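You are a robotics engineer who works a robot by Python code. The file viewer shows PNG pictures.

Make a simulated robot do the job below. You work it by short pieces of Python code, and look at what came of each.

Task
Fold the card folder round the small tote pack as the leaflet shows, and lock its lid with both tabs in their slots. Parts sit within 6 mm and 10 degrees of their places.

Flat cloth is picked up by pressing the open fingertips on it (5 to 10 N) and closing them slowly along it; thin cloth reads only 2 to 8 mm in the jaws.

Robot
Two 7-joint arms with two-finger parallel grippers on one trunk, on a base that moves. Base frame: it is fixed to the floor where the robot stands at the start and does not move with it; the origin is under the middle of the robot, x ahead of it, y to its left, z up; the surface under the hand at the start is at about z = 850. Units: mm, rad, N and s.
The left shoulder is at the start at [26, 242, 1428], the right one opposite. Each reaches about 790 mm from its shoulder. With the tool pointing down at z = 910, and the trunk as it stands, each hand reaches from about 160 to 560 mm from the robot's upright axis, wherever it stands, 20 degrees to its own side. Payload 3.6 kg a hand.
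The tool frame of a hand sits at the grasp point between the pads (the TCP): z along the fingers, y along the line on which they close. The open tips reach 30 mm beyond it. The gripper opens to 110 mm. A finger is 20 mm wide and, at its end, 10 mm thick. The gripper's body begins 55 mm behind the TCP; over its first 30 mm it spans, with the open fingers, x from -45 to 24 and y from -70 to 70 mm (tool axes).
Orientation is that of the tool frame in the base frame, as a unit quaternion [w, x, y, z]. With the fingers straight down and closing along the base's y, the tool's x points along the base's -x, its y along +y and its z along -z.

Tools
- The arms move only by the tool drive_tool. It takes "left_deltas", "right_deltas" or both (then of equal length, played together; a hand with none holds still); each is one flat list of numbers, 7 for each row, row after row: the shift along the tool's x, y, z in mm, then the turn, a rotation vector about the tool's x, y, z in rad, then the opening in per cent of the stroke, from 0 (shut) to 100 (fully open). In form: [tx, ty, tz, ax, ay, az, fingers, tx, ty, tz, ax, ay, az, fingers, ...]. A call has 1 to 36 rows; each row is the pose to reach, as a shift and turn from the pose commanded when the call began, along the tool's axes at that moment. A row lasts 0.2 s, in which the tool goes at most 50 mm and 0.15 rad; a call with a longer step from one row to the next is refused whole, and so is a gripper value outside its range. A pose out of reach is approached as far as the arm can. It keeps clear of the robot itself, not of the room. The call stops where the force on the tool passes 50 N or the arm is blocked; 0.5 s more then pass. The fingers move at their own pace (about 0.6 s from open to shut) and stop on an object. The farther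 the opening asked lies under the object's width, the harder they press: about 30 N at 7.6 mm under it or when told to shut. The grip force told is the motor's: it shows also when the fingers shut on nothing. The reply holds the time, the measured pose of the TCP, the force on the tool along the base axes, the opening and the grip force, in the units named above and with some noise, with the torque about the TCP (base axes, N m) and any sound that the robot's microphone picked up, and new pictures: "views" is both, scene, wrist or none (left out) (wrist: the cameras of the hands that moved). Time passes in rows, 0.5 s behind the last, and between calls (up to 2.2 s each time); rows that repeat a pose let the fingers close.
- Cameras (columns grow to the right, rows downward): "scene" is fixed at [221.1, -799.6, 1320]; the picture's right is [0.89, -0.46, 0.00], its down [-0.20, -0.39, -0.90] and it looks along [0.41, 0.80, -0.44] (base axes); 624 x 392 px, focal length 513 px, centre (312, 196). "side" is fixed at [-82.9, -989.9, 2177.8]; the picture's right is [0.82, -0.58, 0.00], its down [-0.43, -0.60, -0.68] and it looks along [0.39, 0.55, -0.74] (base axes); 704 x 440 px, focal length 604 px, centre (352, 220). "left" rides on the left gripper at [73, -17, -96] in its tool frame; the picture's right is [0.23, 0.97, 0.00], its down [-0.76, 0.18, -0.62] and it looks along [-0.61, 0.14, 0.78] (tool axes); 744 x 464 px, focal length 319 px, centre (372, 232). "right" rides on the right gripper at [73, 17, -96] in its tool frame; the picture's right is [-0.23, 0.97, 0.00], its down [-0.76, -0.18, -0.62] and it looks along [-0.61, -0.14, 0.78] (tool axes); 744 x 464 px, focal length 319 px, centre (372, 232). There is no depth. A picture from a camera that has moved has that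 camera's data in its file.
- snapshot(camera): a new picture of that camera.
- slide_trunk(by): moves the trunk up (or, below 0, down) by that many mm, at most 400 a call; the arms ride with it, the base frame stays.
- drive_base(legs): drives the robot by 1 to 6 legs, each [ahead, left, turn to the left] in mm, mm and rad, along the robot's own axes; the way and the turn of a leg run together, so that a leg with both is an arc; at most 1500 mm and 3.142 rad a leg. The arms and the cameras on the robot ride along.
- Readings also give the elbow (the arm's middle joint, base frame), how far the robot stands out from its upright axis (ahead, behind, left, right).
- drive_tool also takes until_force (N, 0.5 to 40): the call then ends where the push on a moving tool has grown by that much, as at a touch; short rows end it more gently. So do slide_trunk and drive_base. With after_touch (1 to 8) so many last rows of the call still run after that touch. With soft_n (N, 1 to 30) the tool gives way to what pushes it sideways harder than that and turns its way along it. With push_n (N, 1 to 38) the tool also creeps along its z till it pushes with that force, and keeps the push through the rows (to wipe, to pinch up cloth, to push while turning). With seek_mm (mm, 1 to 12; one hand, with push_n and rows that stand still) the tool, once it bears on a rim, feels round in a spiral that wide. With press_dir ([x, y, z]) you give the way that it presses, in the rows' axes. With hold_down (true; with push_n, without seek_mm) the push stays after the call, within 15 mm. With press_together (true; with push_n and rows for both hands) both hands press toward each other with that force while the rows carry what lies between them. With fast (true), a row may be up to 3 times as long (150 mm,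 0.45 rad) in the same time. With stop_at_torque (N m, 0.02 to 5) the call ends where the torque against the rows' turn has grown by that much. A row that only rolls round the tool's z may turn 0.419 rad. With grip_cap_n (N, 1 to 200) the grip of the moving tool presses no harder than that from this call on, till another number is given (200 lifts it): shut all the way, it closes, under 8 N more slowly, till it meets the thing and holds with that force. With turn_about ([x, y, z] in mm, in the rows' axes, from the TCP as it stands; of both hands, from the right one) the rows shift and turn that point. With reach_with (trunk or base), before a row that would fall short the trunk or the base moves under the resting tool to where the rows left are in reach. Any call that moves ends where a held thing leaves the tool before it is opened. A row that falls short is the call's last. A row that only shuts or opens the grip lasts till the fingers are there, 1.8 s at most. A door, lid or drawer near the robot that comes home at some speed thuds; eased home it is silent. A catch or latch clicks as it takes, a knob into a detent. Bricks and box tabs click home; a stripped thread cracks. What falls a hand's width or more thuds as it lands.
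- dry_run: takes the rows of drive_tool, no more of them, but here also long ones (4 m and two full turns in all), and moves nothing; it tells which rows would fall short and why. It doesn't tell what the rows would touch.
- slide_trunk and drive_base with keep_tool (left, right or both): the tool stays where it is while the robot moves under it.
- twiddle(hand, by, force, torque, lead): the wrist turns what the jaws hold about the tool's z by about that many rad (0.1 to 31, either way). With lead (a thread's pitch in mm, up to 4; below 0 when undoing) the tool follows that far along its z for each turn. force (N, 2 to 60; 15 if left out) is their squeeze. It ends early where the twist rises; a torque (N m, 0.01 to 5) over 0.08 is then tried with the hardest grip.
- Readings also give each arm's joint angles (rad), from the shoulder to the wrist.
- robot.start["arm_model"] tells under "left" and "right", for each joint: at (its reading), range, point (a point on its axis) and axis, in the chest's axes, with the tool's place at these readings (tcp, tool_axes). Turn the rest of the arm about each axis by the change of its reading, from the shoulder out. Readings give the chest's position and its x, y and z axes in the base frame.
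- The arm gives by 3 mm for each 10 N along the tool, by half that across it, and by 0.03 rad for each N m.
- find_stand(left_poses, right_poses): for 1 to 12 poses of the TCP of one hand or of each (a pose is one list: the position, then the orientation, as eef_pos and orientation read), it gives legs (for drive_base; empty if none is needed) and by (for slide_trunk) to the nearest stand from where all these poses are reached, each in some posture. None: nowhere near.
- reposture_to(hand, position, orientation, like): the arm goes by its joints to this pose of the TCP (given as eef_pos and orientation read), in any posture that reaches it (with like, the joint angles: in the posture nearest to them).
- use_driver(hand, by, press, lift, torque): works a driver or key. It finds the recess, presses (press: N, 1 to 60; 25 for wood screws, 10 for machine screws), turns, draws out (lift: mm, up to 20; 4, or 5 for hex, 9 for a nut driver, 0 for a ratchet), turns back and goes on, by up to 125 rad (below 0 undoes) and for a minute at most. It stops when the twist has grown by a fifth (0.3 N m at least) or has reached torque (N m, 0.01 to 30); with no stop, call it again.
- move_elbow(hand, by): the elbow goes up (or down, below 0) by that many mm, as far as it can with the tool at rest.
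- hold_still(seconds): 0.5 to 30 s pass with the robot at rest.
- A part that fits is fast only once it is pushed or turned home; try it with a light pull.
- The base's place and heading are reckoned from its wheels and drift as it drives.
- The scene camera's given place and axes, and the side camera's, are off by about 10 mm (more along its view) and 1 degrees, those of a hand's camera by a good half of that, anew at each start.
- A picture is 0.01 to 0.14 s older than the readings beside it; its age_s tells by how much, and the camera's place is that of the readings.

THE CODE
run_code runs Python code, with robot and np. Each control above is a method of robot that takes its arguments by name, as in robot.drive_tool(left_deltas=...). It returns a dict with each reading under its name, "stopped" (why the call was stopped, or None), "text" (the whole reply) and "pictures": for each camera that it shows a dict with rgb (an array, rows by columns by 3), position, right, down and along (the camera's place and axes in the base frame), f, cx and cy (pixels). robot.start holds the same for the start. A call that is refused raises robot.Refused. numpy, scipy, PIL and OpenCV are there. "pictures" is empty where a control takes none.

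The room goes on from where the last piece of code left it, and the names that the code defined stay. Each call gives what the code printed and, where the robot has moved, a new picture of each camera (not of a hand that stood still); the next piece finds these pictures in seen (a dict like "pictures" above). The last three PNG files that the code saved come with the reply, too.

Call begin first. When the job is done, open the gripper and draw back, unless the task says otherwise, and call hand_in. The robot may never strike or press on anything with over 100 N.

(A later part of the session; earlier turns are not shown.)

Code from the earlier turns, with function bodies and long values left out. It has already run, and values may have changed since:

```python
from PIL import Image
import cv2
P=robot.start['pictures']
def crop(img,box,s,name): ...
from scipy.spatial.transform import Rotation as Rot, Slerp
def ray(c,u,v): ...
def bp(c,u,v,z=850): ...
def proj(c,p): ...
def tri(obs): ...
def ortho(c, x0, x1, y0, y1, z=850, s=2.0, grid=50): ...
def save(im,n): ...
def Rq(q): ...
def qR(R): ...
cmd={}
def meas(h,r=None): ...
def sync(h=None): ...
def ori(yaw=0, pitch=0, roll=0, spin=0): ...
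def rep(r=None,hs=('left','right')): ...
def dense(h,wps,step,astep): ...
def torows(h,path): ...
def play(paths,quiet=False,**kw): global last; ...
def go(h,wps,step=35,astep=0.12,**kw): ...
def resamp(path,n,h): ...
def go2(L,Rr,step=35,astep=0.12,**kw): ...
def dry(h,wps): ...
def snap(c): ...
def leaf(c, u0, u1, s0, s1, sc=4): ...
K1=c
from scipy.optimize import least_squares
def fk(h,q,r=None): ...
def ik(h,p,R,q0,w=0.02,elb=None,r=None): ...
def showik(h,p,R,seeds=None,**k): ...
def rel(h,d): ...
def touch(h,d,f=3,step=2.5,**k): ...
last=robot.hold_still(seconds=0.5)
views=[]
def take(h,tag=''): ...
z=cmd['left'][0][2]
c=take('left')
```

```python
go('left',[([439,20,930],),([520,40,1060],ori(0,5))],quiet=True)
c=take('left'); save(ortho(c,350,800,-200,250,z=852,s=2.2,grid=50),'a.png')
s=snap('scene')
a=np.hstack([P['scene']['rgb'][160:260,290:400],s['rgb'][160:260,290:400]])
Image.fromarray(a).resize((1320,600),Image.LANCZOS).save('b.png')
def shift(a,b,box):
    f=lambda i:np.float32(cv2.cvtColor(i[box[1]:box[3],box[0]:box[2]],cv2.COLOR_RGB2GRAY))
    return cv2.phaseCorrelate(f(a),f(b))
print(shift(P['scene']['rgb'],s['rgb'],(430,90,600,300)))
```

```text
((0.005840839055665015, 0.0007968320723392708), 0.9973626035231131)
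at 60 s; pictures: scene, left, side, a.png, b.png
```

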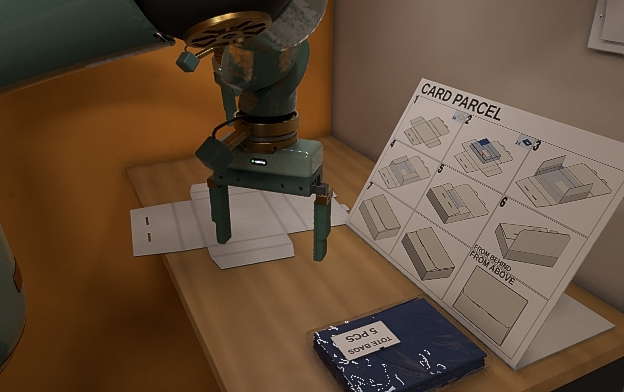

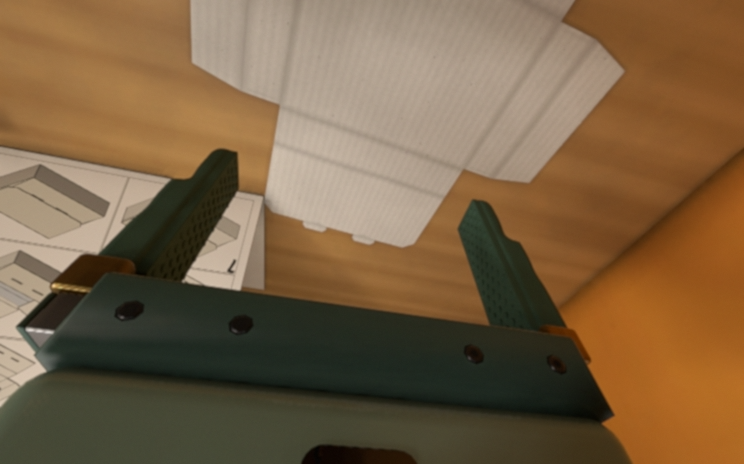

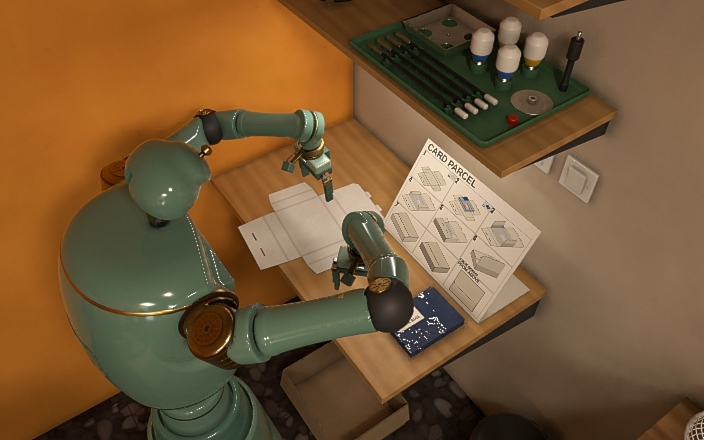

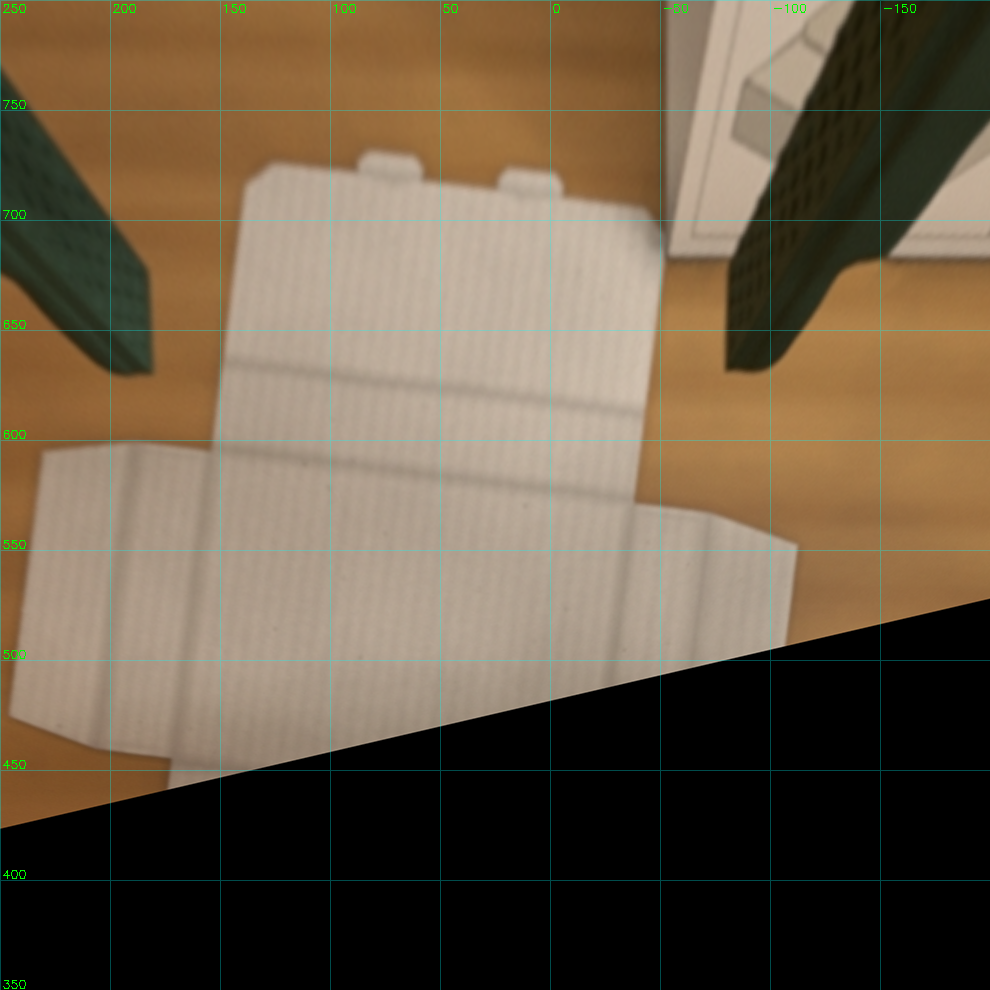

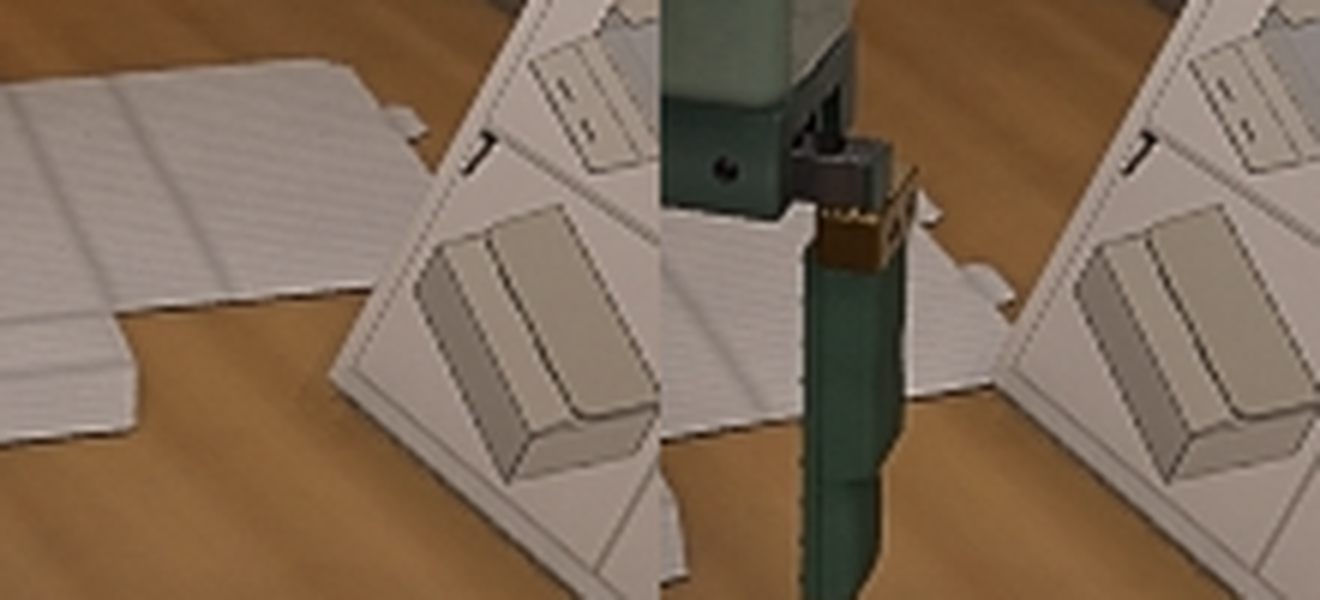

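```python
views=[take('left')]
for p,R in [([480,60,1060],ori(0,-8)),([500,110,1000],ori(-50,-5)),([520,140,990],ori(-90,-5)),([520,20,980],ori(25,-5)),([470,60,960],ori(-10,-10))]:
    go('left',[(p,R)],quiet=True); print(last['left_elbow'],last['stopped']); robot.hold_still(seconds=0.5); views.append(take('left'))
go('left',[([470,60,1050],ori(0)),([500,130,1150],ori(0))]); 
```

```text
[323.1, 279.5, 1198.6] None
[302.0, 286.1, 1122.3] None
[291.6, 286.7, 1111.5] None
[338.4, 240.4, 1156.7] None
[313.2, 275.0, 1136.0] None
t 74.3 stopped: None stands [555.0, 272.0, 518.0, 486.0]
  left p [ 498.5  131.8 1150.5] F [ 0.3 -0.5  0.2] T [-0.03, -0.03, 0.01] w 110.0 0.1 elb [ 293.6  318.9 1255. ] j [1.78, 0.8, -1.34, 1.63, 2.55, -2.37, 1.73]
at 74 s; pictures: scene, left, side
```

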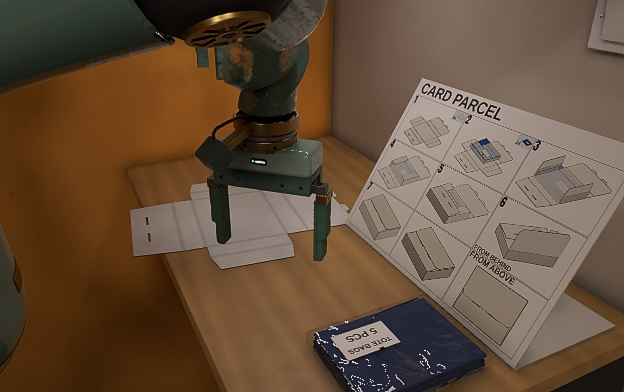

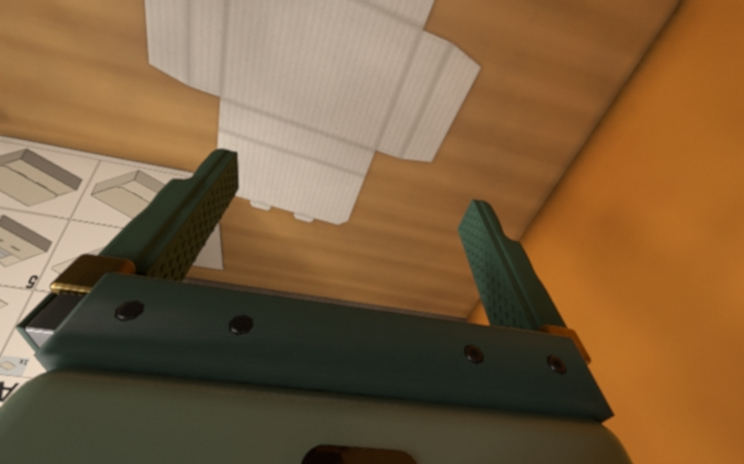

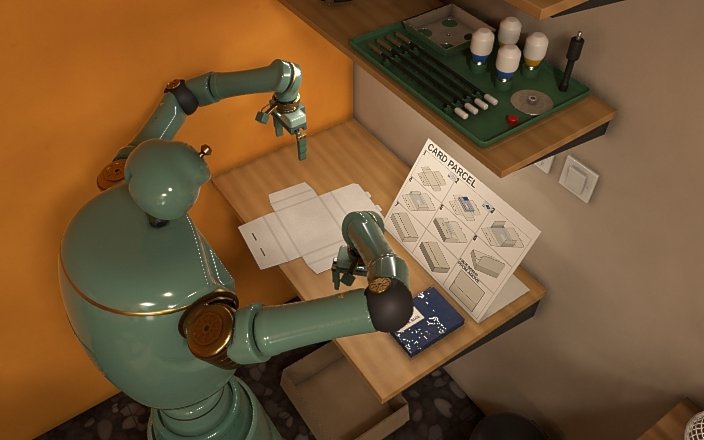

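```python
for p,R in [([490,-110,1040],ori(90,3)),([490,-50,1000],ori(90,3)),([480,-40,1010],ori(40,3)),([480,-30,970],ori(10,3)),([500,-50,930],ori(60,10)),([440,-40,940],ori(110,10))]:
    go('right',[(p,R)],quiet=True); print(last['right_eef_pos'],last['right_elbow'],last['stopped']); robot.hold_still(seconds=0.5); views.append(take('right'))
go('right',[([450,-200,1000],ori(60)),([430,-330,1020],ori(30))])
views.append(take('right'))
ims=[cv2.resize(v['rgb'],(372,232),interpolation=cv2.INTER_AREA) for v in views[:12]]
save(np.vstack([np.hstack(ims[i:i+3]) for i in range(0,12,3)]),'a.png')
```

```text
[490.4, -111.2, 1039.6] [369.1, -379.0, 1279.3] None
[491.1, -50.1, 999.7] [368.9, -317.6, 1249.6] None
[480.9, -40.5, 1010.7] [359.0, -297.3, 1289.6] None
[477.9, -30.6, 970.5] [358.5, -278.8, 1262.1] None
[500.1, -49.8, 930.1] [372.1, -327.4, 1212.1] None
[439.4, -39.2, 940.5] [371.1, -339.9, 1198.6] None
t 91.9 stopped: None stands [555.0, 272.0, 518.0, 510.0]
  right p [ 427.6 -330.2 1021.6] F [ 0.5 -0.4 -0.8] T [0.0, 0.01, 0.02] w 110.1 0.0 elb [ 289.1 -560.8 1317.3] j [2.12, 0.74, -2.17, 2.02, 2.15, -1.4, 1.02]
at 92 s; pictures: scene, right, side, a.png
```

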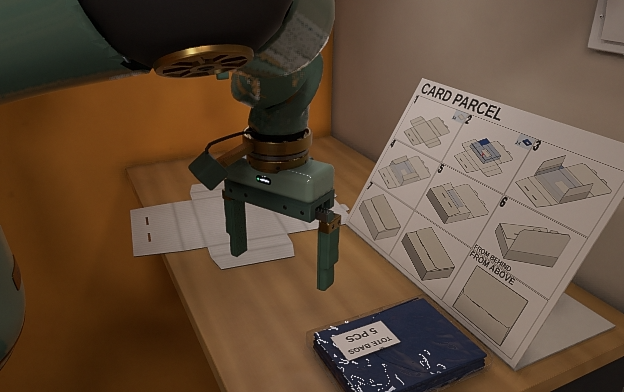

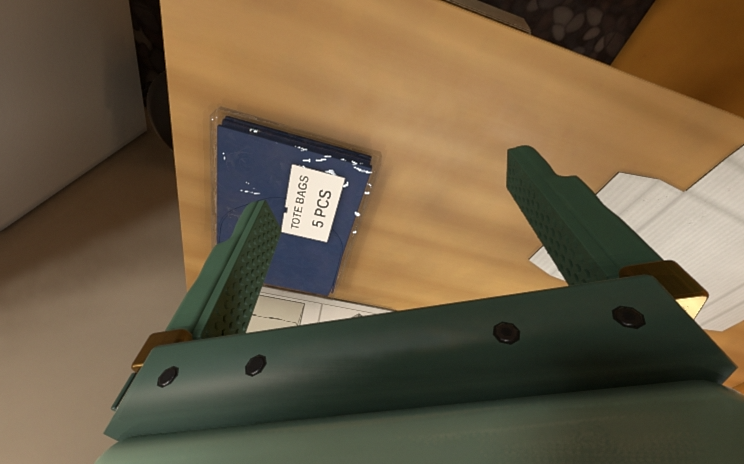

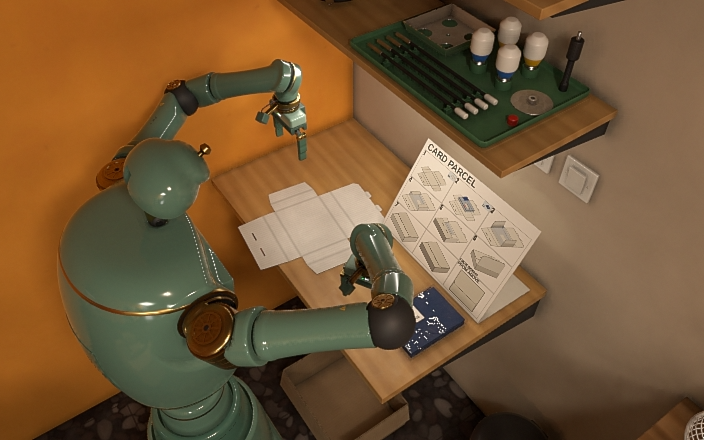

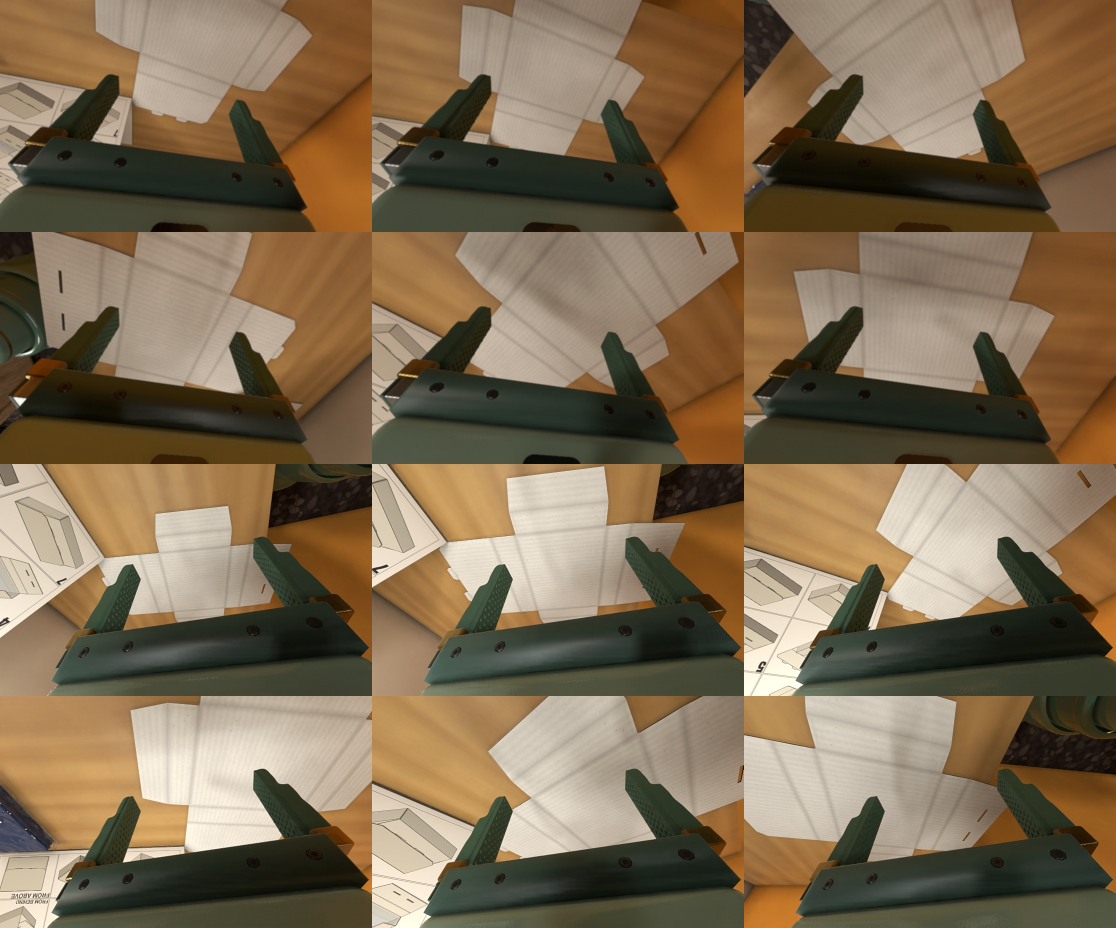

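```python
from scipy.ndimage import map_coordinates, gaussian_filter, gaussian_filter1d
def mk(polys):
    m=np.zeros((464,744),np.uint8)
    for p in polys: cv2.fillPoly(m,[np.array(p,np.int32)],1)
    return cv2.dilate(m,np.ones((15,15),np.uint8))>0
MASK={'left':mk([[(215,148),(240,150),(240,190),(185,285),(125,262),(165,178),(195,175)],[(470,198),(490,200),(505,235),(525,245),(560,328),(488,328),(457,228)],[(10,330),(50,255),(135,255),(140,275),(590,330),(640,464),(0,464)]]),
      'right':mk([[(255,198),(268,200),(282,228),(248,338),(175,330),(213,243),(230,237)],[(506,148),(528,143),(552,172),(580,175),(640,262),(570,287),(506,188)],[(95,464),(135,330),(200,335),(620,278),(620,262),(680,258),(744,360),(744,464)]])}
CAL={'left':np.zeros(6),'right':np.zeros(6),'scene':np.zeros(6),'side':np.zeros(6)}
def corr(c,x=None,h=None):
    h=h or c['hand']; x=CAL[h] if x is None else x
    A=np.array([c['right'],c['down'],c['along']],float).T
    A2=A@Rot.from_rotvec(x[3:]/1000).as_matrix()
    d=dict(c); d['position']=np.array(c['position'])+A@x[:3]; d['right'],d['down'],d['along']=A2.T
    return d
names='W D hs ld td hf ls ts hb ll ch'.split()
G=dict(W=96.7,D=70.5,hs=35,ld=39,td=10,hf=37,ls=80,ts=9,hb=39,ll=92,ch=12)
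def outline(g):
    W,D=g['W'],g['D']; E=[]
    for s in (1,-1):
        a=W+g['hs']; b=a+g['ld']; f=-D-g['hf']; e=f-g['ls']; k=D+g['hb']+g['ll']
        E+=[((D,s*W),(D,s*a)),((D,s*a),(D-g['td'],s*b)),((D-g['td'],s*b),(-D+g['td'],s*b)),((-D+g['td'],s*b),(-D,s*a)),((-D,s*a),(-D,s*W)),
            ((-D,s*W),(f,s*W)),((f,s*W),(e,s*(W-g['ts']))),((e,s*(W-g['ts'])),(e,0)),((D,s*W),(k-g['ch'],s*W)),((k,s*(W-g['ch'])),(k,s*50))]
    return np.array(E,float)
def w3(uv,pose,z):
    c,s=np.cos(np.radians(pose[2])),np.sin(np.radians(pose[2]))
    return np.stack([pose[0]+c*uv[...,0]-s*uv[...,1],pose[1]+s*uv[...,0]+c*uv[...,1],np.full(uv.shape[:-1],z)],-1)
def edges(c,cc,g,pose,z,rad,use=None):
    img=gaussian_filter(c['rgb'][...,2].astype(float),0.7); H,Wd=img.shape; out=[]
    E=outline(g)
    for i,(a,b) in enumerate(E):
        if use is not None and i not in use: continue
        L=np.linalg.norm(b-a)
        for t in np.arange(5,L-4,5)/L:
            q=proj(cc,w3(np.array([a+(b-a)*t,a+(b-a)*(t+.01)]),pose,z)); p=q[0]
            if not(rad+2<p[0]<Wd-rad-2 and rad+2<p[1]<H-rad-2): continue
            if c['hand'] in MASK and MASK[c['hand']][int(p[1]),int(p[0])]: continue
            d=q[1]-q[0]; d/=np.linalg.norm(d); n=np.array([-d[1],d[0]])
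            s=np.arange(-rad,rad+.01,.25); pr=0
            for o in(-1,0,1):
                pp=p+s[:,None]*n+o*d-.5; pr=pr+map_coordinates(img,[pp[:,1],pp[:,0]],order=1)/3
            gr=gaussian_filter1d(pr,2,order=1)*4*np.sign(pr[-4:].mean()-pr[:4].mean()); k=np.argmax(gr)
            if gr[k]<8 or k<2 or k>len(s)-3: continue
            out.append((i,*(p+s[k]*n)))
    return np.array(out)
def eres(cc,E,pose,z,ob):
    if len(ob)==0: return np.zeros(0)
    q=proj(cc,w3(E,pose,z))[ob[:,0].astype(int)]; d=q[:,1]-q[:,0]; d/=np.linalg.norm(d,axis=1)[:,None]
    e=ob[:,1:]-q[:,0]; return e[:,0]*d[:,1]-e[:,1]*d[:,0]
pose=np.array([513,66,-7.2]); ZC=852.
x=np.r_[pose,[G[n] for n in names[:-1]],np.zeros(12),np.zeros(6*len(views))]
def unpack(x):
    g=dict(G); g.update(dict(zip(names[:-1],x[3:13]))); return x[:3],g,{'left':x[13:19],'right':x[19:25]},x[25:].reshape(-1,6)
for rad in (14,8,4,3):
    po,g,cal,pv=unpack(x)
    OB=[edges(c,corr(c,cal[c['hand']]+pv[i]),g,po,ZC,rad) for i,c in enumerate(views)]
    def f(x):
        po,g,cal,pv=unpack(x); E=outline(g)
        r=[eres(corr(c,cal[c['hand']]+pv[i]),E,po,ZC,OB[i]) for i,c in enumerate(views)]
        r=np.concatenate(r); r=np.sign(r)*np.sqrt(2*(np.sqrt(1+(r/.5)**2)-1))*.5
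        return np.r_[r,x[13:25]/np.tile([4,4,4,7,7,7],2),(pv/np.array([.15,.15,.15,.6,.6,.6])).ravel()]
    s=least_squares(f,x); x=s.x; print(rad,[len(o) for o in OB],np.sqrt(np.mean(s.fun**2)).round(3))
po,g,cal,pv=unpack(x); print(po,{k:round(v,1) for k,v in g.items()},cal); print(np.abs(pv).max(0))
```

```text
14 [125, 123, 67, 71, 82, 90, 140, 121, 123, 85, 27, 69, 34] 0.745
8 [131, 132, 77, 104, 92, 92, 147, 152, 133, 89, 58, 93, 32] 0.367
4 [133, 135, 79, 105, 93, 94, 145, 155, 135, 93, 59, 94, 35] 0.35
3 [133, 135, 79, 106, 94, 94, 146, 156, 135, 94, 59, 95, 35] 0.348
[509.1  73.   -7.2] {'W': np.float64(98.8), 'D': np.float64(72.0), 'hs': np.float64(35.5), 'ld': np.float64(42.2), 'td': np.float64(9.9), 'hf': np.float64(39.0), 'ls': np.float64(83.1), 'ts': np.float64(7.9), 'hb': np.float64(-22720.7), 'll': np.float64(22858.1), 'ch': 12} {'left': array([ 7. , -1.6, -9. , -6.7, -0.6,  1.5]), 'right': array([-5.7, -1.6, -5. , -3.5,  0.1,  0.2])}
[0.3 0.3 0.3 1.3 1.5 0.6]
at 92 s; pictures: none, as the robot has not moved
```

```python
CAL.update(cal); G.update({k:float(v) for k,v in g.items()}); tot=G['hb']+G['ll']; G['hb']=41; G['ll']=tot-41; pose=po.copy()
for c in (views[0],views[6]):
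    p,R=c['tcp']; pts=p+R.apply([[sx*10,sy*55,30] for sy in(-1,1) for sx in(1,-1)])
    print(c['hand'],'raw',proj(c,pts).round(1).tolist(),'\n cal',proj(corr(c),pts).round(1).tolist())
def fview(c,pose,u0,u1,v0,v1,z=852,s=4,grid=10):
    H=int((u1-u0)*s);W=int((v1-v0)*s)
    UU,VV=np.meshgrid(u1-(np.arange(H)+.5)/s,v1-(np.arange(W)+.5)/s,indexing='ij')
    uv=proj(corr(c),w3(np.stack([UU,VV],-1),pose,z)).astype(np.float32)
    im=np.ascontiguousarray(cv2.remap(c['rgb'],uv[...,0]-.5,uv[...,1]-.5,cv2.INTER_CUBIC)); ov=im.copy()
    for x_ in range(int(np.ceil(u0/grid)*grid),int(u1)+1,grid):
        r=int((u1-x_)*s);cv2.line(ov,(0,r),(W,r),(0,255,255),1)
        for i in (im,ov): cv2.putText(i,str(x_),(2,r-2),0,0.4,(0,255,0),1)
    for y_ in range(int(np.ceil(v0/grid)*grid),int(v1)+1,grid):
        r=int((v1-y_)*s);cv2.line(ov,(r,0),(r,H),(0,255,255),1)
        for i in (im,ov): cv2.putText(i,str(y_),(r+2,12),0,0.4,(0,255,0),1)
    return cv2.addWeighted(im,.8,ov,.2,0)
save(fview(views[3],pose,-205,-55,-110,110,s=5),'a.png')
save(np.vstack([fview(views[8],pose,60,240,-110,110,s=4,grid=20),fview(views[7],pose,170,240,-110,110,s=4,grid=20)]),'b.png')
a=Image.fromarray(views[0]['rgb']).crop((190,130,270,210)).resize((400,400),Image.BICUBIC);b=Image.fromarray(views[0]['rgb']).crop((440,180,520,260)).resize((400,400),Image.BICUBIC)
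c_=Image.fromarray(views[6]['rgb']).crop((220,180,300,260)).resize((400,400),Image.BICUBIC);d=Image.fromarray(views[6]['rgb']).crop((480,130,560,210)).resize((400,400),Image.BICUBIC)
save(np.vstack([np.hstack([a,b]),np.hstack([c_,d])]),'c.png')
```

```text
left raw [[246.9, 145.8], [247.4, 186.5], [490.4, 196.7], [472.4, 229.7]] 
 cal [[239.1, 152.8], [240.4, 190.6], [469.8, 199.7], [454.2, 230.6]]
right raw [[252.3, 193.3], [270.7, 226.8], [499.3, 140.6], [498.7, 182.3]] 
 cal [[268.1, 196.7], [284.9, 228.9], [508.1, 146.3], [506.8, 186.2]]
at 92 s; pictures: a.png, b.png, c.png
```

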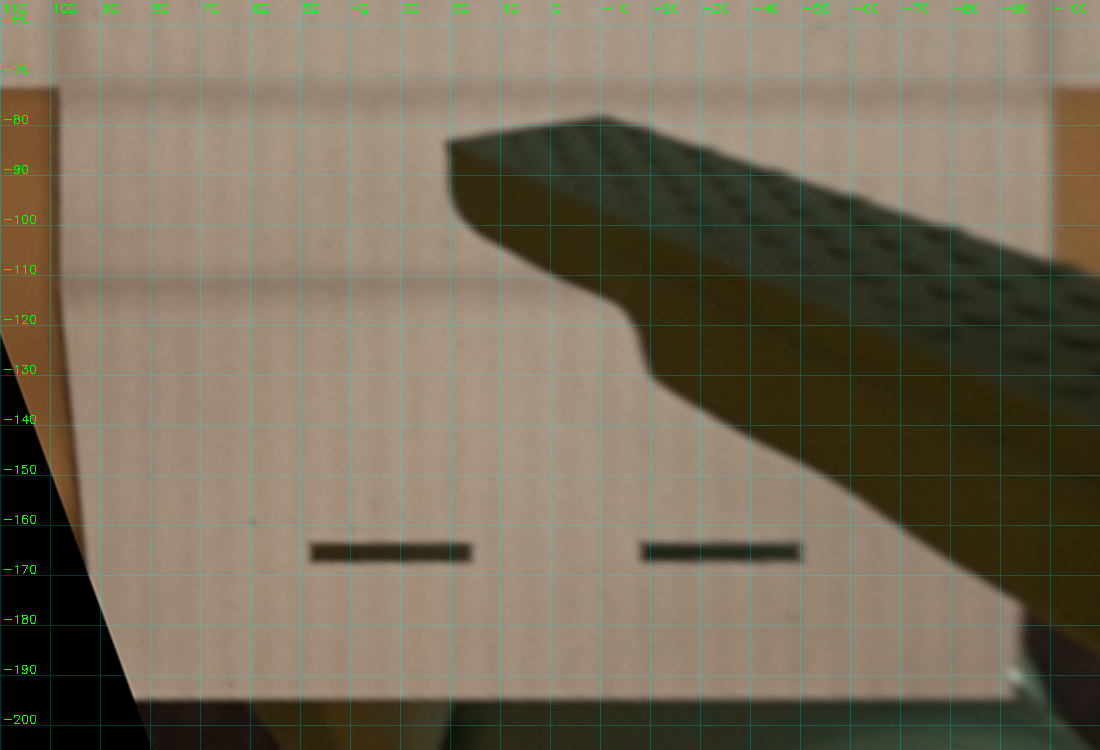

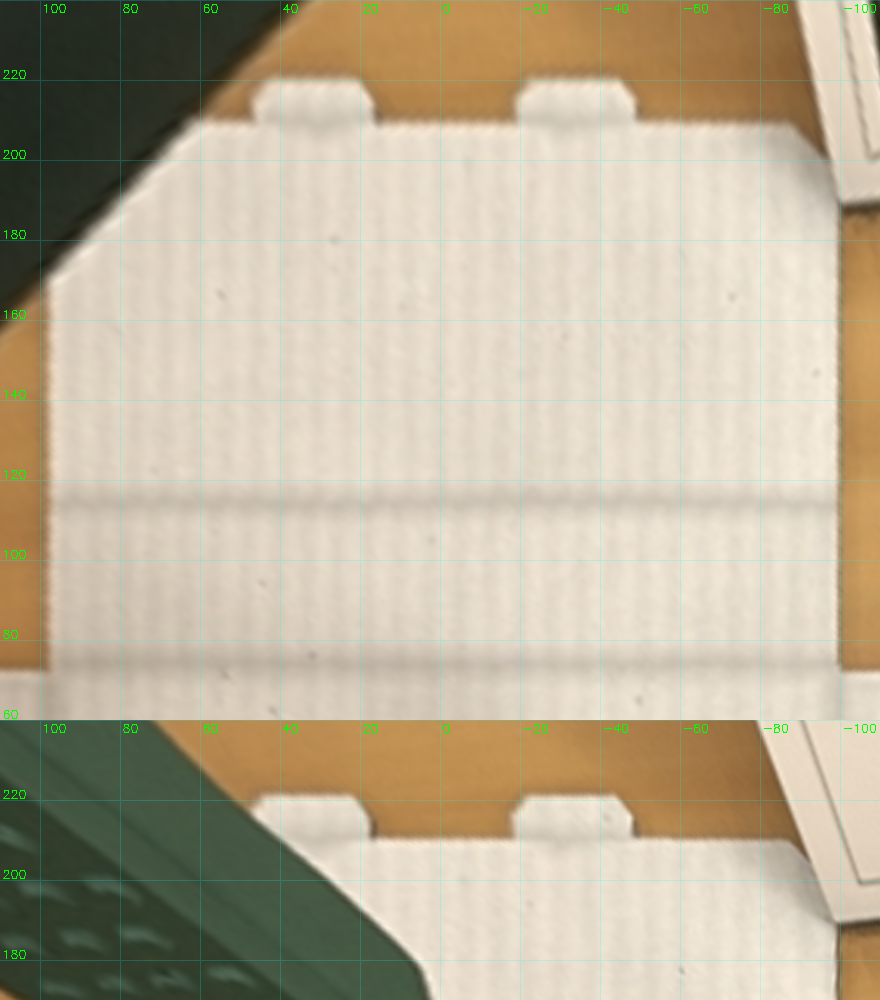

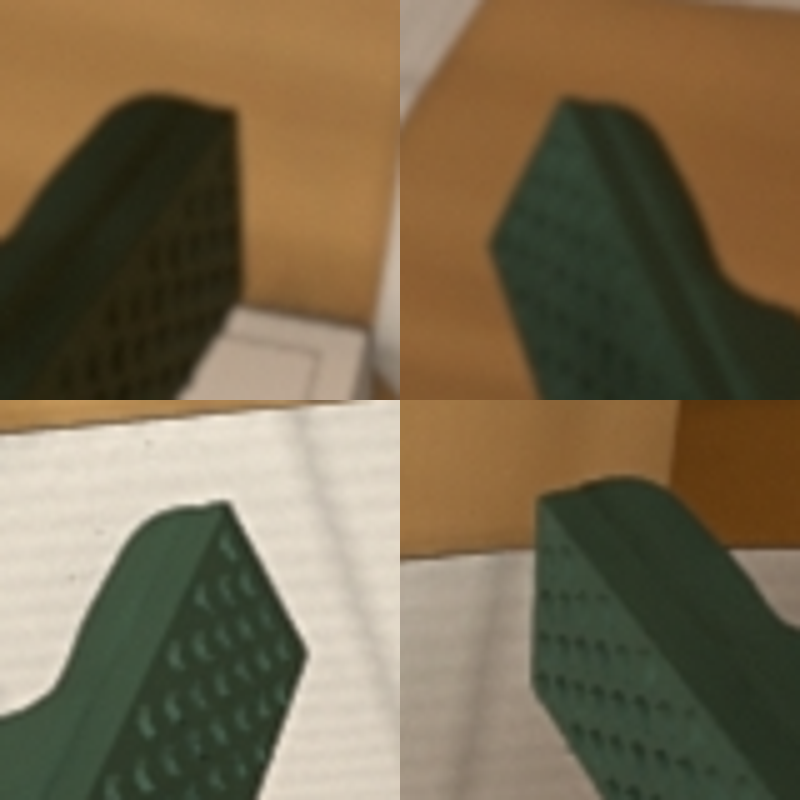

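```python
G.update(hb=43.0,ll=94.5)
def fitpose(cs,pose0,use=None,z=852,rads=(25,10,4)):
    po=np.array(pose0,float); E=outline(G)
    for rad in rads:
        OB=[edges(c,corr(c),G,po,z,rad,use) for c in cs]
        s=least_squares(lambda p:np.concatenate([eres(corr(c),E,p,z,o) for c,o in zip(cs,OB)]),po,loss='cauchy',f_scale=rad/4); po=s.x
    print('pose',po.round(2).tolist(),'n',[len(o) for o in OB],'med res',np.median(np.abs(s.fun)).round(2)); return po
go('left',[([470,60,1000],ori(-7)),([400,-60,900],ori(-70),0),([400,-60,890],)],quiet=True)
print(w3(np.array([-90.,-130]),pose,850))
go('left',[(w3(np.array([-100.,-135]),pose,890),ori(-70),0)],quiet=True)
touch('left',[0,0,-20],step=1.5)
go('left',[(rel('left',[0,0,30]),),([509,73,910],ori(-7.2),100),([509,73,890],)],quiet=True)
touch('left',[0,0,-20],step=1.5)
z=cmd['left'][0][2]
go('left',[([509,73,z],)]*6+[([469,78,z],)],step=3,push_n=10)
go('left',[(rel('left',[0,0,60]),)],quiet=True)
c=take('left'); pose=fitpose([c],[475,77,-7.2])
```

```text
[403.5 -44.7 850. ]
resync left miss [ 0.7 -0.5 -9.5] 0.006
t 98.1 stopped: stopped in row 7 (left hand): the force on the tool changed by as much as was asked; the commanded pose now lies on the row's line, as far along as the tool got stands [482.0, 272.0, 415.0, 508.0]
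  left p [392.3 -48.  879.5] F [-0.3  0.5  1.6] T [0.01, 0.0, -0.02] w 0.3 22.1 elb [ 288.2  223.3 1041.8] j [0.99, 0.44, -1.26, 1.88, 1.71, -2.14, 0.81]
resync left miss [ -0.1  -0.7 -11.6] 0.008
t 103.2 stopped: stopped in row 9 (left hand): the force on the tool changed by as much as was asked; the commanded pose now lies on the row's line, as far along as the tool got stands [561.0, 272.0, 471.0, 508.0]
  left p [509.1  73.7 881.6] F [-0.5  0.  -0.3] T [0.01, -0.01, 0.0] w 109.9 0.1 elb [ 291.3  265.9 1079.7] j [1.08, 0.59, -1.15, 1.53, 1.7, -1.94, 1.32]
resync left miss [-1.   0.3 -0.6] 0.008
t 107.5 stopped: None stands [523.0, 272.0, 493.0, 508.0]
  left p [470.   77.7 882.2] F [ 5.  -1.  11.3] T [-0.03, -0.03, -0.04] w 109.8 0.1 elb [ 271.3  290.6 1078. ] j [1.04, 0.69, -1.17, 1.71, 1.7, -1.93, 1.42]
pose [474.76, 76.49, -7.08] n [81] med res 0.67
at 108 s; pictures: scene, left, side
```

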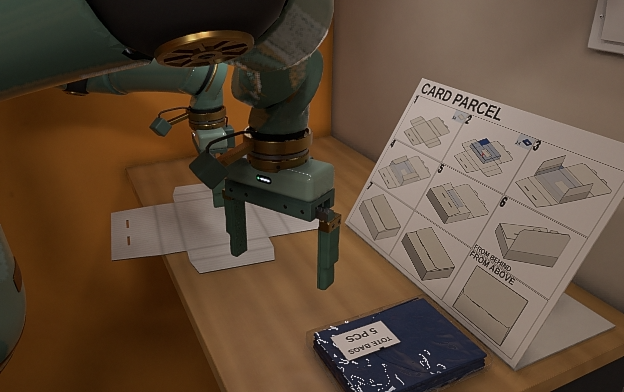

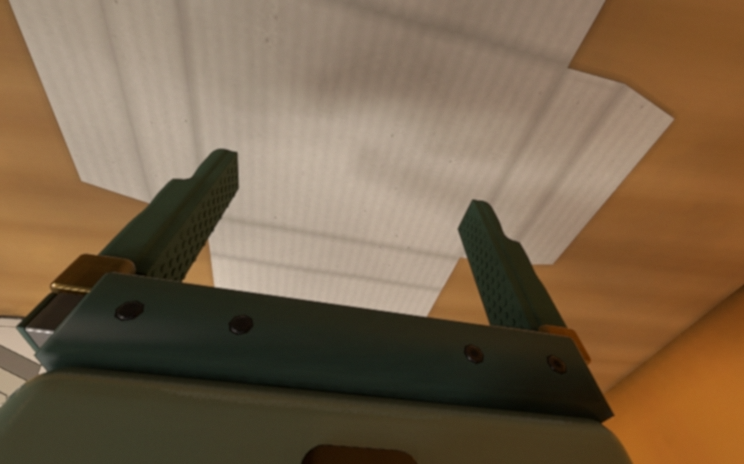

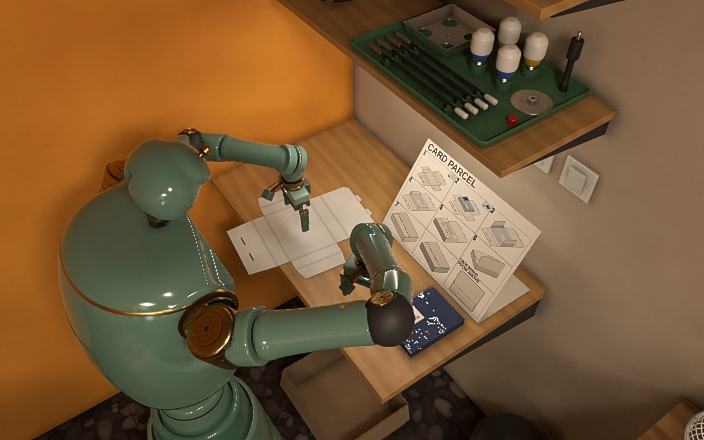

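```python
K1['hand']='right'
print(tri([(corr(K1),384,122),(corr(views[-1]),292,165)]),tri([(corr(K1),449,107),(corr(views[-1]),341,176)]))
go('right',[([470,-385,1000],ori(0))],quiet=True); robot.hold_still(seconds=0.5)
c=take('right'); save(ortho(corr(c),430,700,-480,-280,z=878,s=3,grid=20),'a.png')
go('right',[([550,-386,950],ori(0),80),([550,-386,925],)],quiet=True)
touch('right',[0,0,-30],step=1.5)
```

```text
(array([ 486.8, -387.3,  884. ]), [array([1.1, 0.2]), array([-0.8, -0.5])]) (array([ 486.1, -345.4,  883.6]), [array([-1.2, -0.5]), array([0.7, 0.8])])
resync right miss [  2.6   1.2 -13.8] 0.002
t 115.4 stopped: stopped in row 15 (right hand): the force on the tool changed by as much as was asked; the commanded pose now lies on the row's line, as far along as the tool got stands [606.0, 272.0, 502.0, 481.0]
  right p [ 547.4 -387.2  908.8] F [0.1 0.6 1.1] T [0.06, 0.02, 0.05] w 88.0 0.1 elb [ 329.9 -530.5 1224.2] j [1.75, 0.62, -2.1, 1.37, 2.09, -1.3, 1.06]
at 115 s; pictures: scene, right, side, a.png
```

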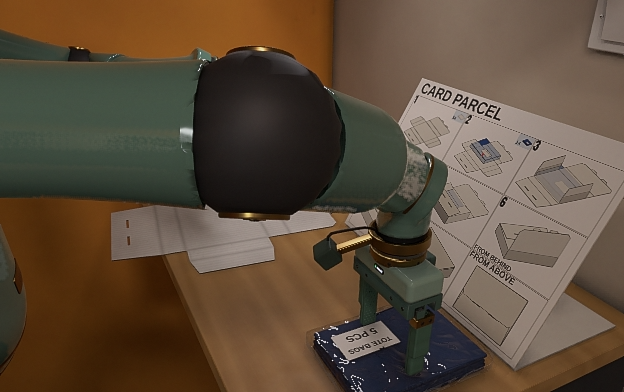

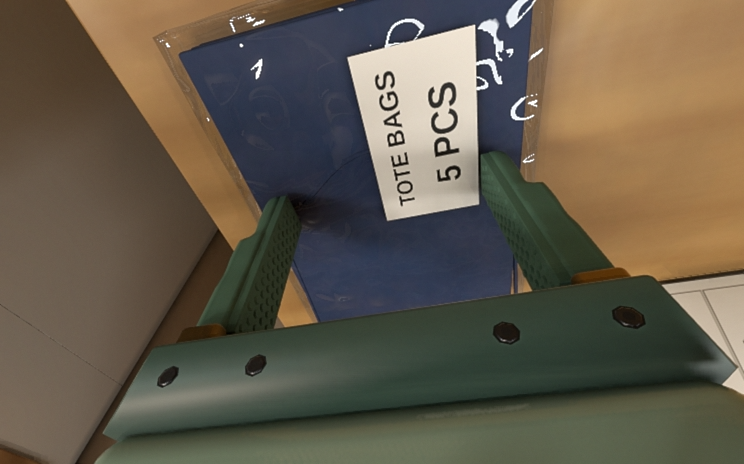

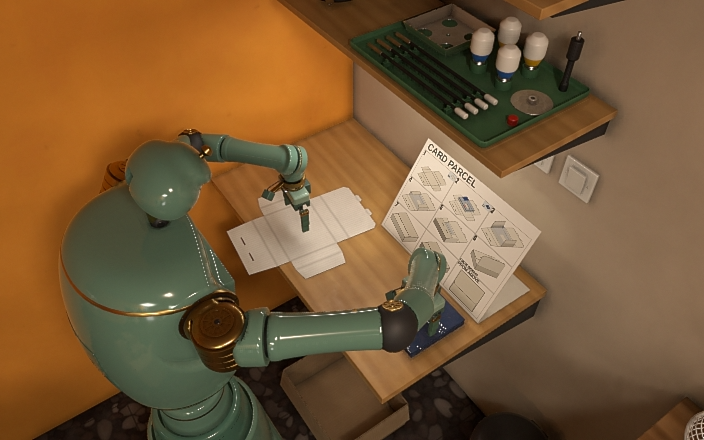

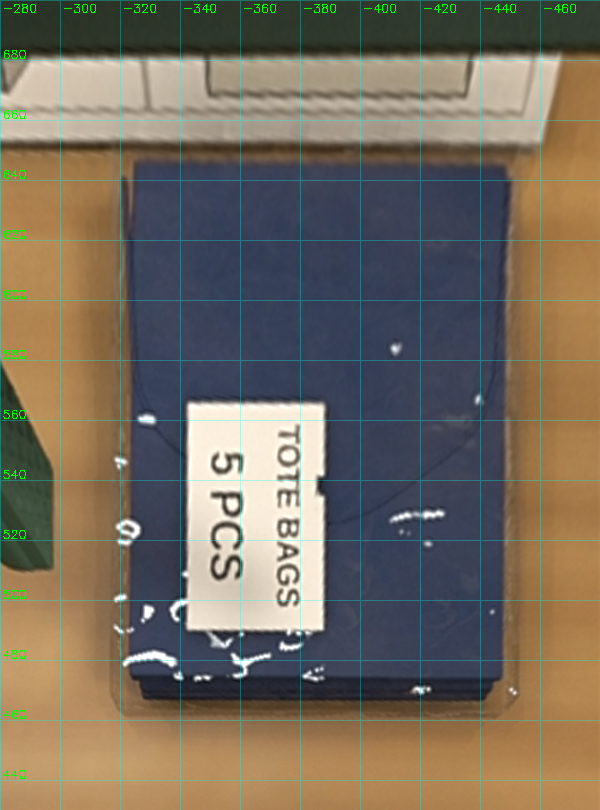

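```python
p=cmd['right'][0].copy()
go('right',[(p,)]*8+[([475,-375,p[2]],)],step=3,push_n=12)
p=cmd['right'][0].copy()
go('right',[(p,)]*3+[(p,ori(45))],astep=0.03,push_n=12)
c=take('right'); save(ortho(corr(c),350,620,-500,-250,z=879,s=3,grid=20),'a.png')
```

```text
resync right miss [-4.4 -0.8  1.7] 0.006
t 122.3 stopped: None stands [532.0, 272.0, 502.0, 513.0]
  right p [ 479.4 -374.2  907.1] F [ 4.6  0.7 10.7] T [-0.01, -0.03, 0.01] w 87.8 0.0 elb [ 306.2 -563.1 1239. ] j [1.81, 0.75, -2.15, 1.74, 1.93, -1.25, 1.31]
resync right miss [3.6 0.1 0.3] 0.017
t 128.6 stopped: None stands [532.0, 272.0, 502.0, 518.0]
  right p [ 475.8 -374.3  906.8] F [ 0.9 -0.4 11. ] T [0.31, 0.1, -0.2] w 87.7 0.0 elb [ 302.2 -572.  1222. ] j [1.74, 0.78, -2.05, 1.73, 1.92, -1.34, 0.56]
at 129 s; pictures: scene, right, side, a.png
```

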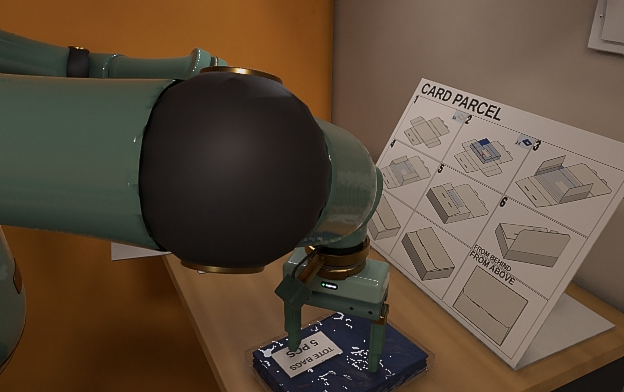

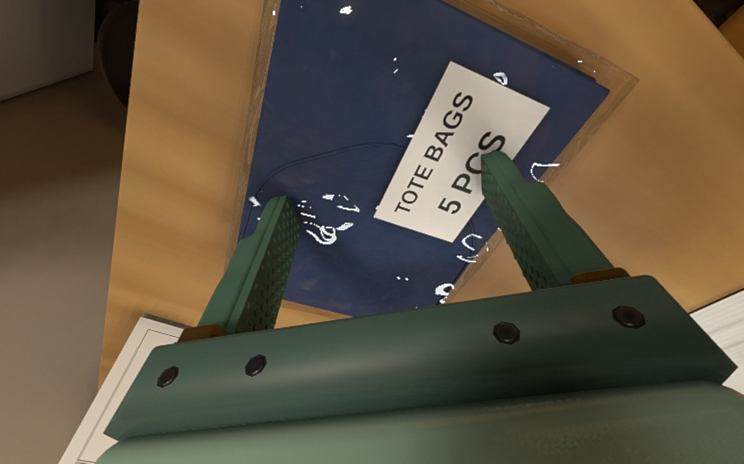

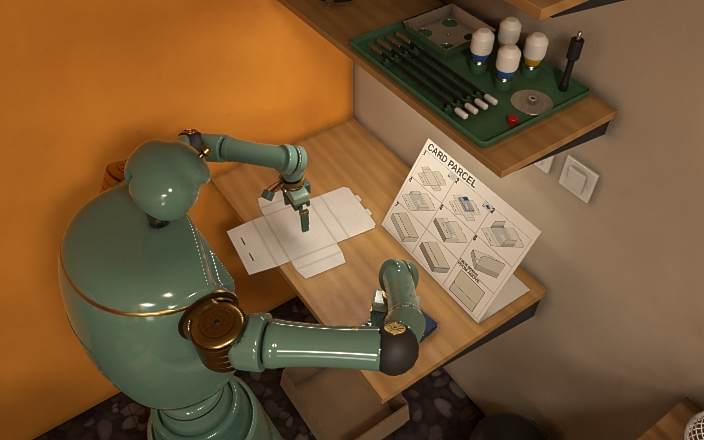

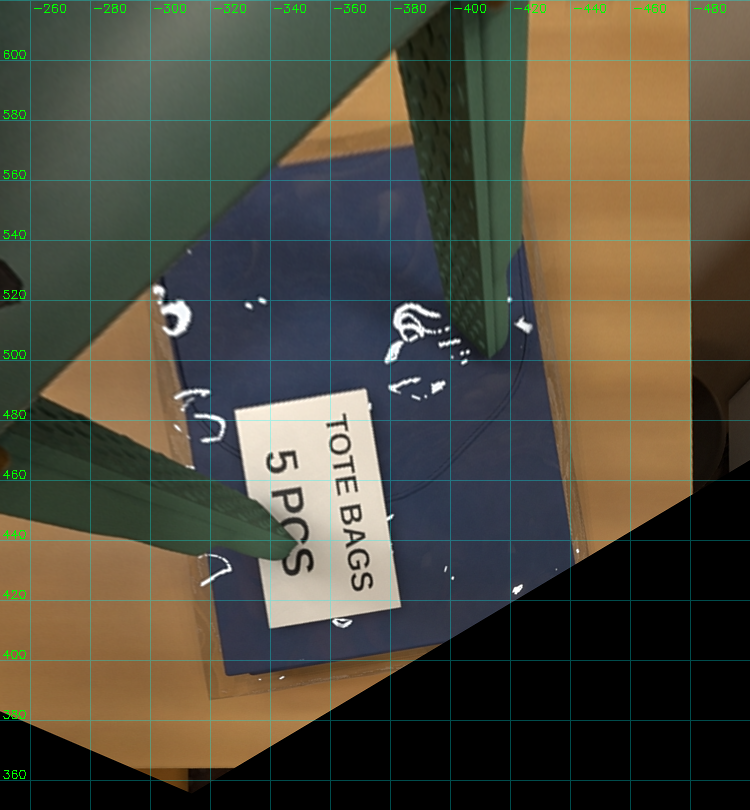

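```python
go('right',[(rel('right',[0,0,90]),)],quiet=True)
S=P['side']
for z in (850,900,1000): print(z,'counter corner',bp(S,686,398,z),'edge',bp(S,640,440,z))
print('bin',bp(S,510,413,300), bp(S,510,413,400))
print('cab foot',bp(corr(views[-1]),146,131,0),bp(corr(views[-1]),133,0,0),bp(corr(views[-1]),0,232,0))
go('right',[([400,-400,1050],ori(-45,10))])
c=take('right'); save(np.ascontiguousarray(c['rgb'][::-1,::-1]),'a.png')
```

```text
850 counter corner [ 932.5 -913.2  850. ] edge [ 760.1 -913.8  850. ]
900 counter corner [ 894.2 -916.   900. ] edge [ 728.4 -916.6  900. ]
1000 counter corner [ 817.8 -921.8 1000. ] edge [ 664.9 -922.4 1000. ]
bin [ 839.  -580.6  300. ] [ 789.9 -602.4  400. ]
cab foot [ 1000.  -1009.1     0. ] [ 598.1 -992.8    0. ] [ 1690.2 -1698.8     0. ]
t 133.0 stopped: None stands [523.0, 272.0, 501.0, 561.0]
  right p [ 400.1 -401.3 1046.3] F [0.6 0.7 0.3] T [-0.03, 0.01, -0.01] w 88.0 0.1 elb [ 233.2 -616.4 1312.7] j [2.23, 0.99, -2.19, 2.24, 2.02, -1.6, 2.43]
at 133 s; pictures: scene, right, side, a.png
```

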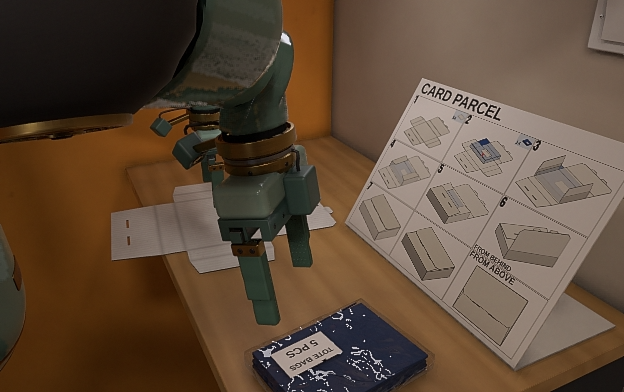

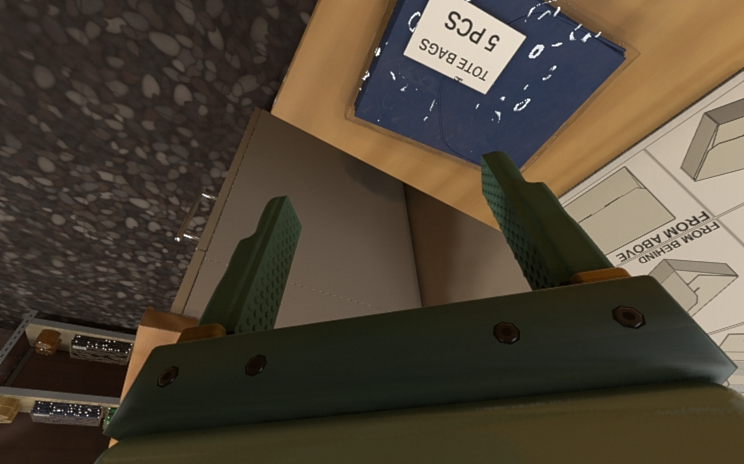

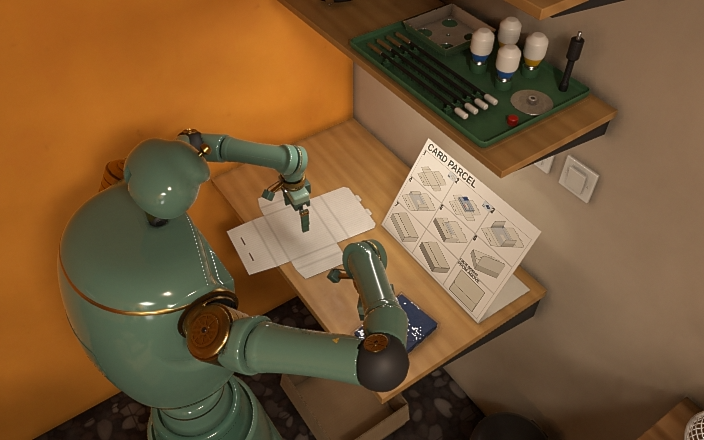

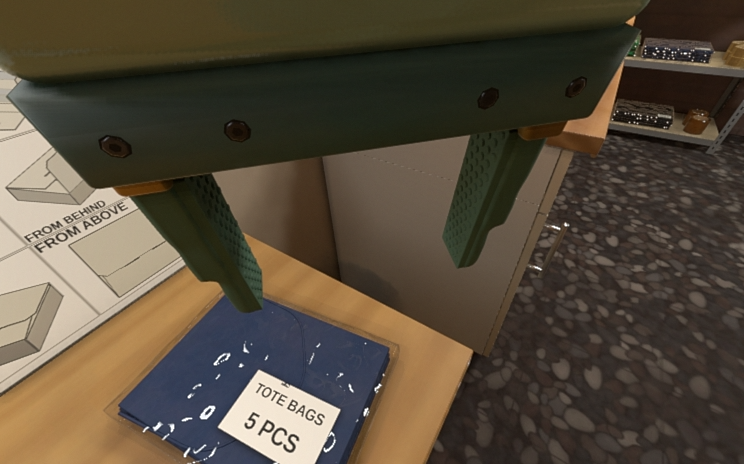

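```python
pk=np.array([489.8,-371.8,9.3])
def W(pose,u,v,z): return w3(np.array([float(u),float(v)]),pose,z)
go('right',[([470,-420,980],ori(50),55),(W(pk,40,-90,940),ori(99.3),55)])
go('right',[(W(pk,40,-90,884),)],step=15)
r=go('right',[(W(pk,40,-76,884),)],step=2)
piv=W(pk,-65,50,884); p0=cmd['right'][0].copy()
arc=[(piv+Rot.from_euler('z',a,degrees=True).apply(p0-piv),ori(99.3+a)) for a in np.linspace(2.5,45,18)]
go('right',arc)
```

```text
t 137.9 stopped: None stands [604.0, 272.0, 501.0, 518.0]
  right p [ 544.2 -453.9  933.9] F [-0.5 -0.4  0.2] T [0.02, 0.0, 0.02] w 60.8 0.1 elb [ 294.8 -575.8 1202.9] j [1.6, 0.81, -1.77, 1.37, 2.03, -1.56, -0.73]
t 138.9 stopped: None stands [605.0, 272.0, 501.0, 506.0]
  right p [ 544.4 -453.5  881. ] F [-2.4  1.8  2.1] T [0.1, -0.05, 0.1] w 60.5 0.1 elb [ 300.6 -565.9 1178.7] j [1.49, 0.77, -1.78, 1.28, 1.95, -1.43, -0.8]
t 140.6 stopped: None stands [601.0, 272.0, 501.0, 506.0]
  right p [ 541.1 -441.4  880.8] F [ 0.  -1.9  1.6] T [0.0, -0.12, -0.04] w 60.7 0.0 elb [ 301.2 -564.1 1175.3] j [1.5, 0.76, -1.79, 1.31, 1.93, -1.43, -0.76]
t 144.6 stopped: None stands [654.0, 272.0, 501.0, 414.0]
  right p [ 579.9 -318.9  880.5] F [ 0.4 -0.8  1.9] T [0.03, -0.07, -0.02] w 61.1 0.0 elb [ 350.7 -472.  1157. ] j [1.46, 0.43, -1.71, 1.09, 1.94, -1.52, -1.4]
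at 145 s; pictures: scene, right, side
```

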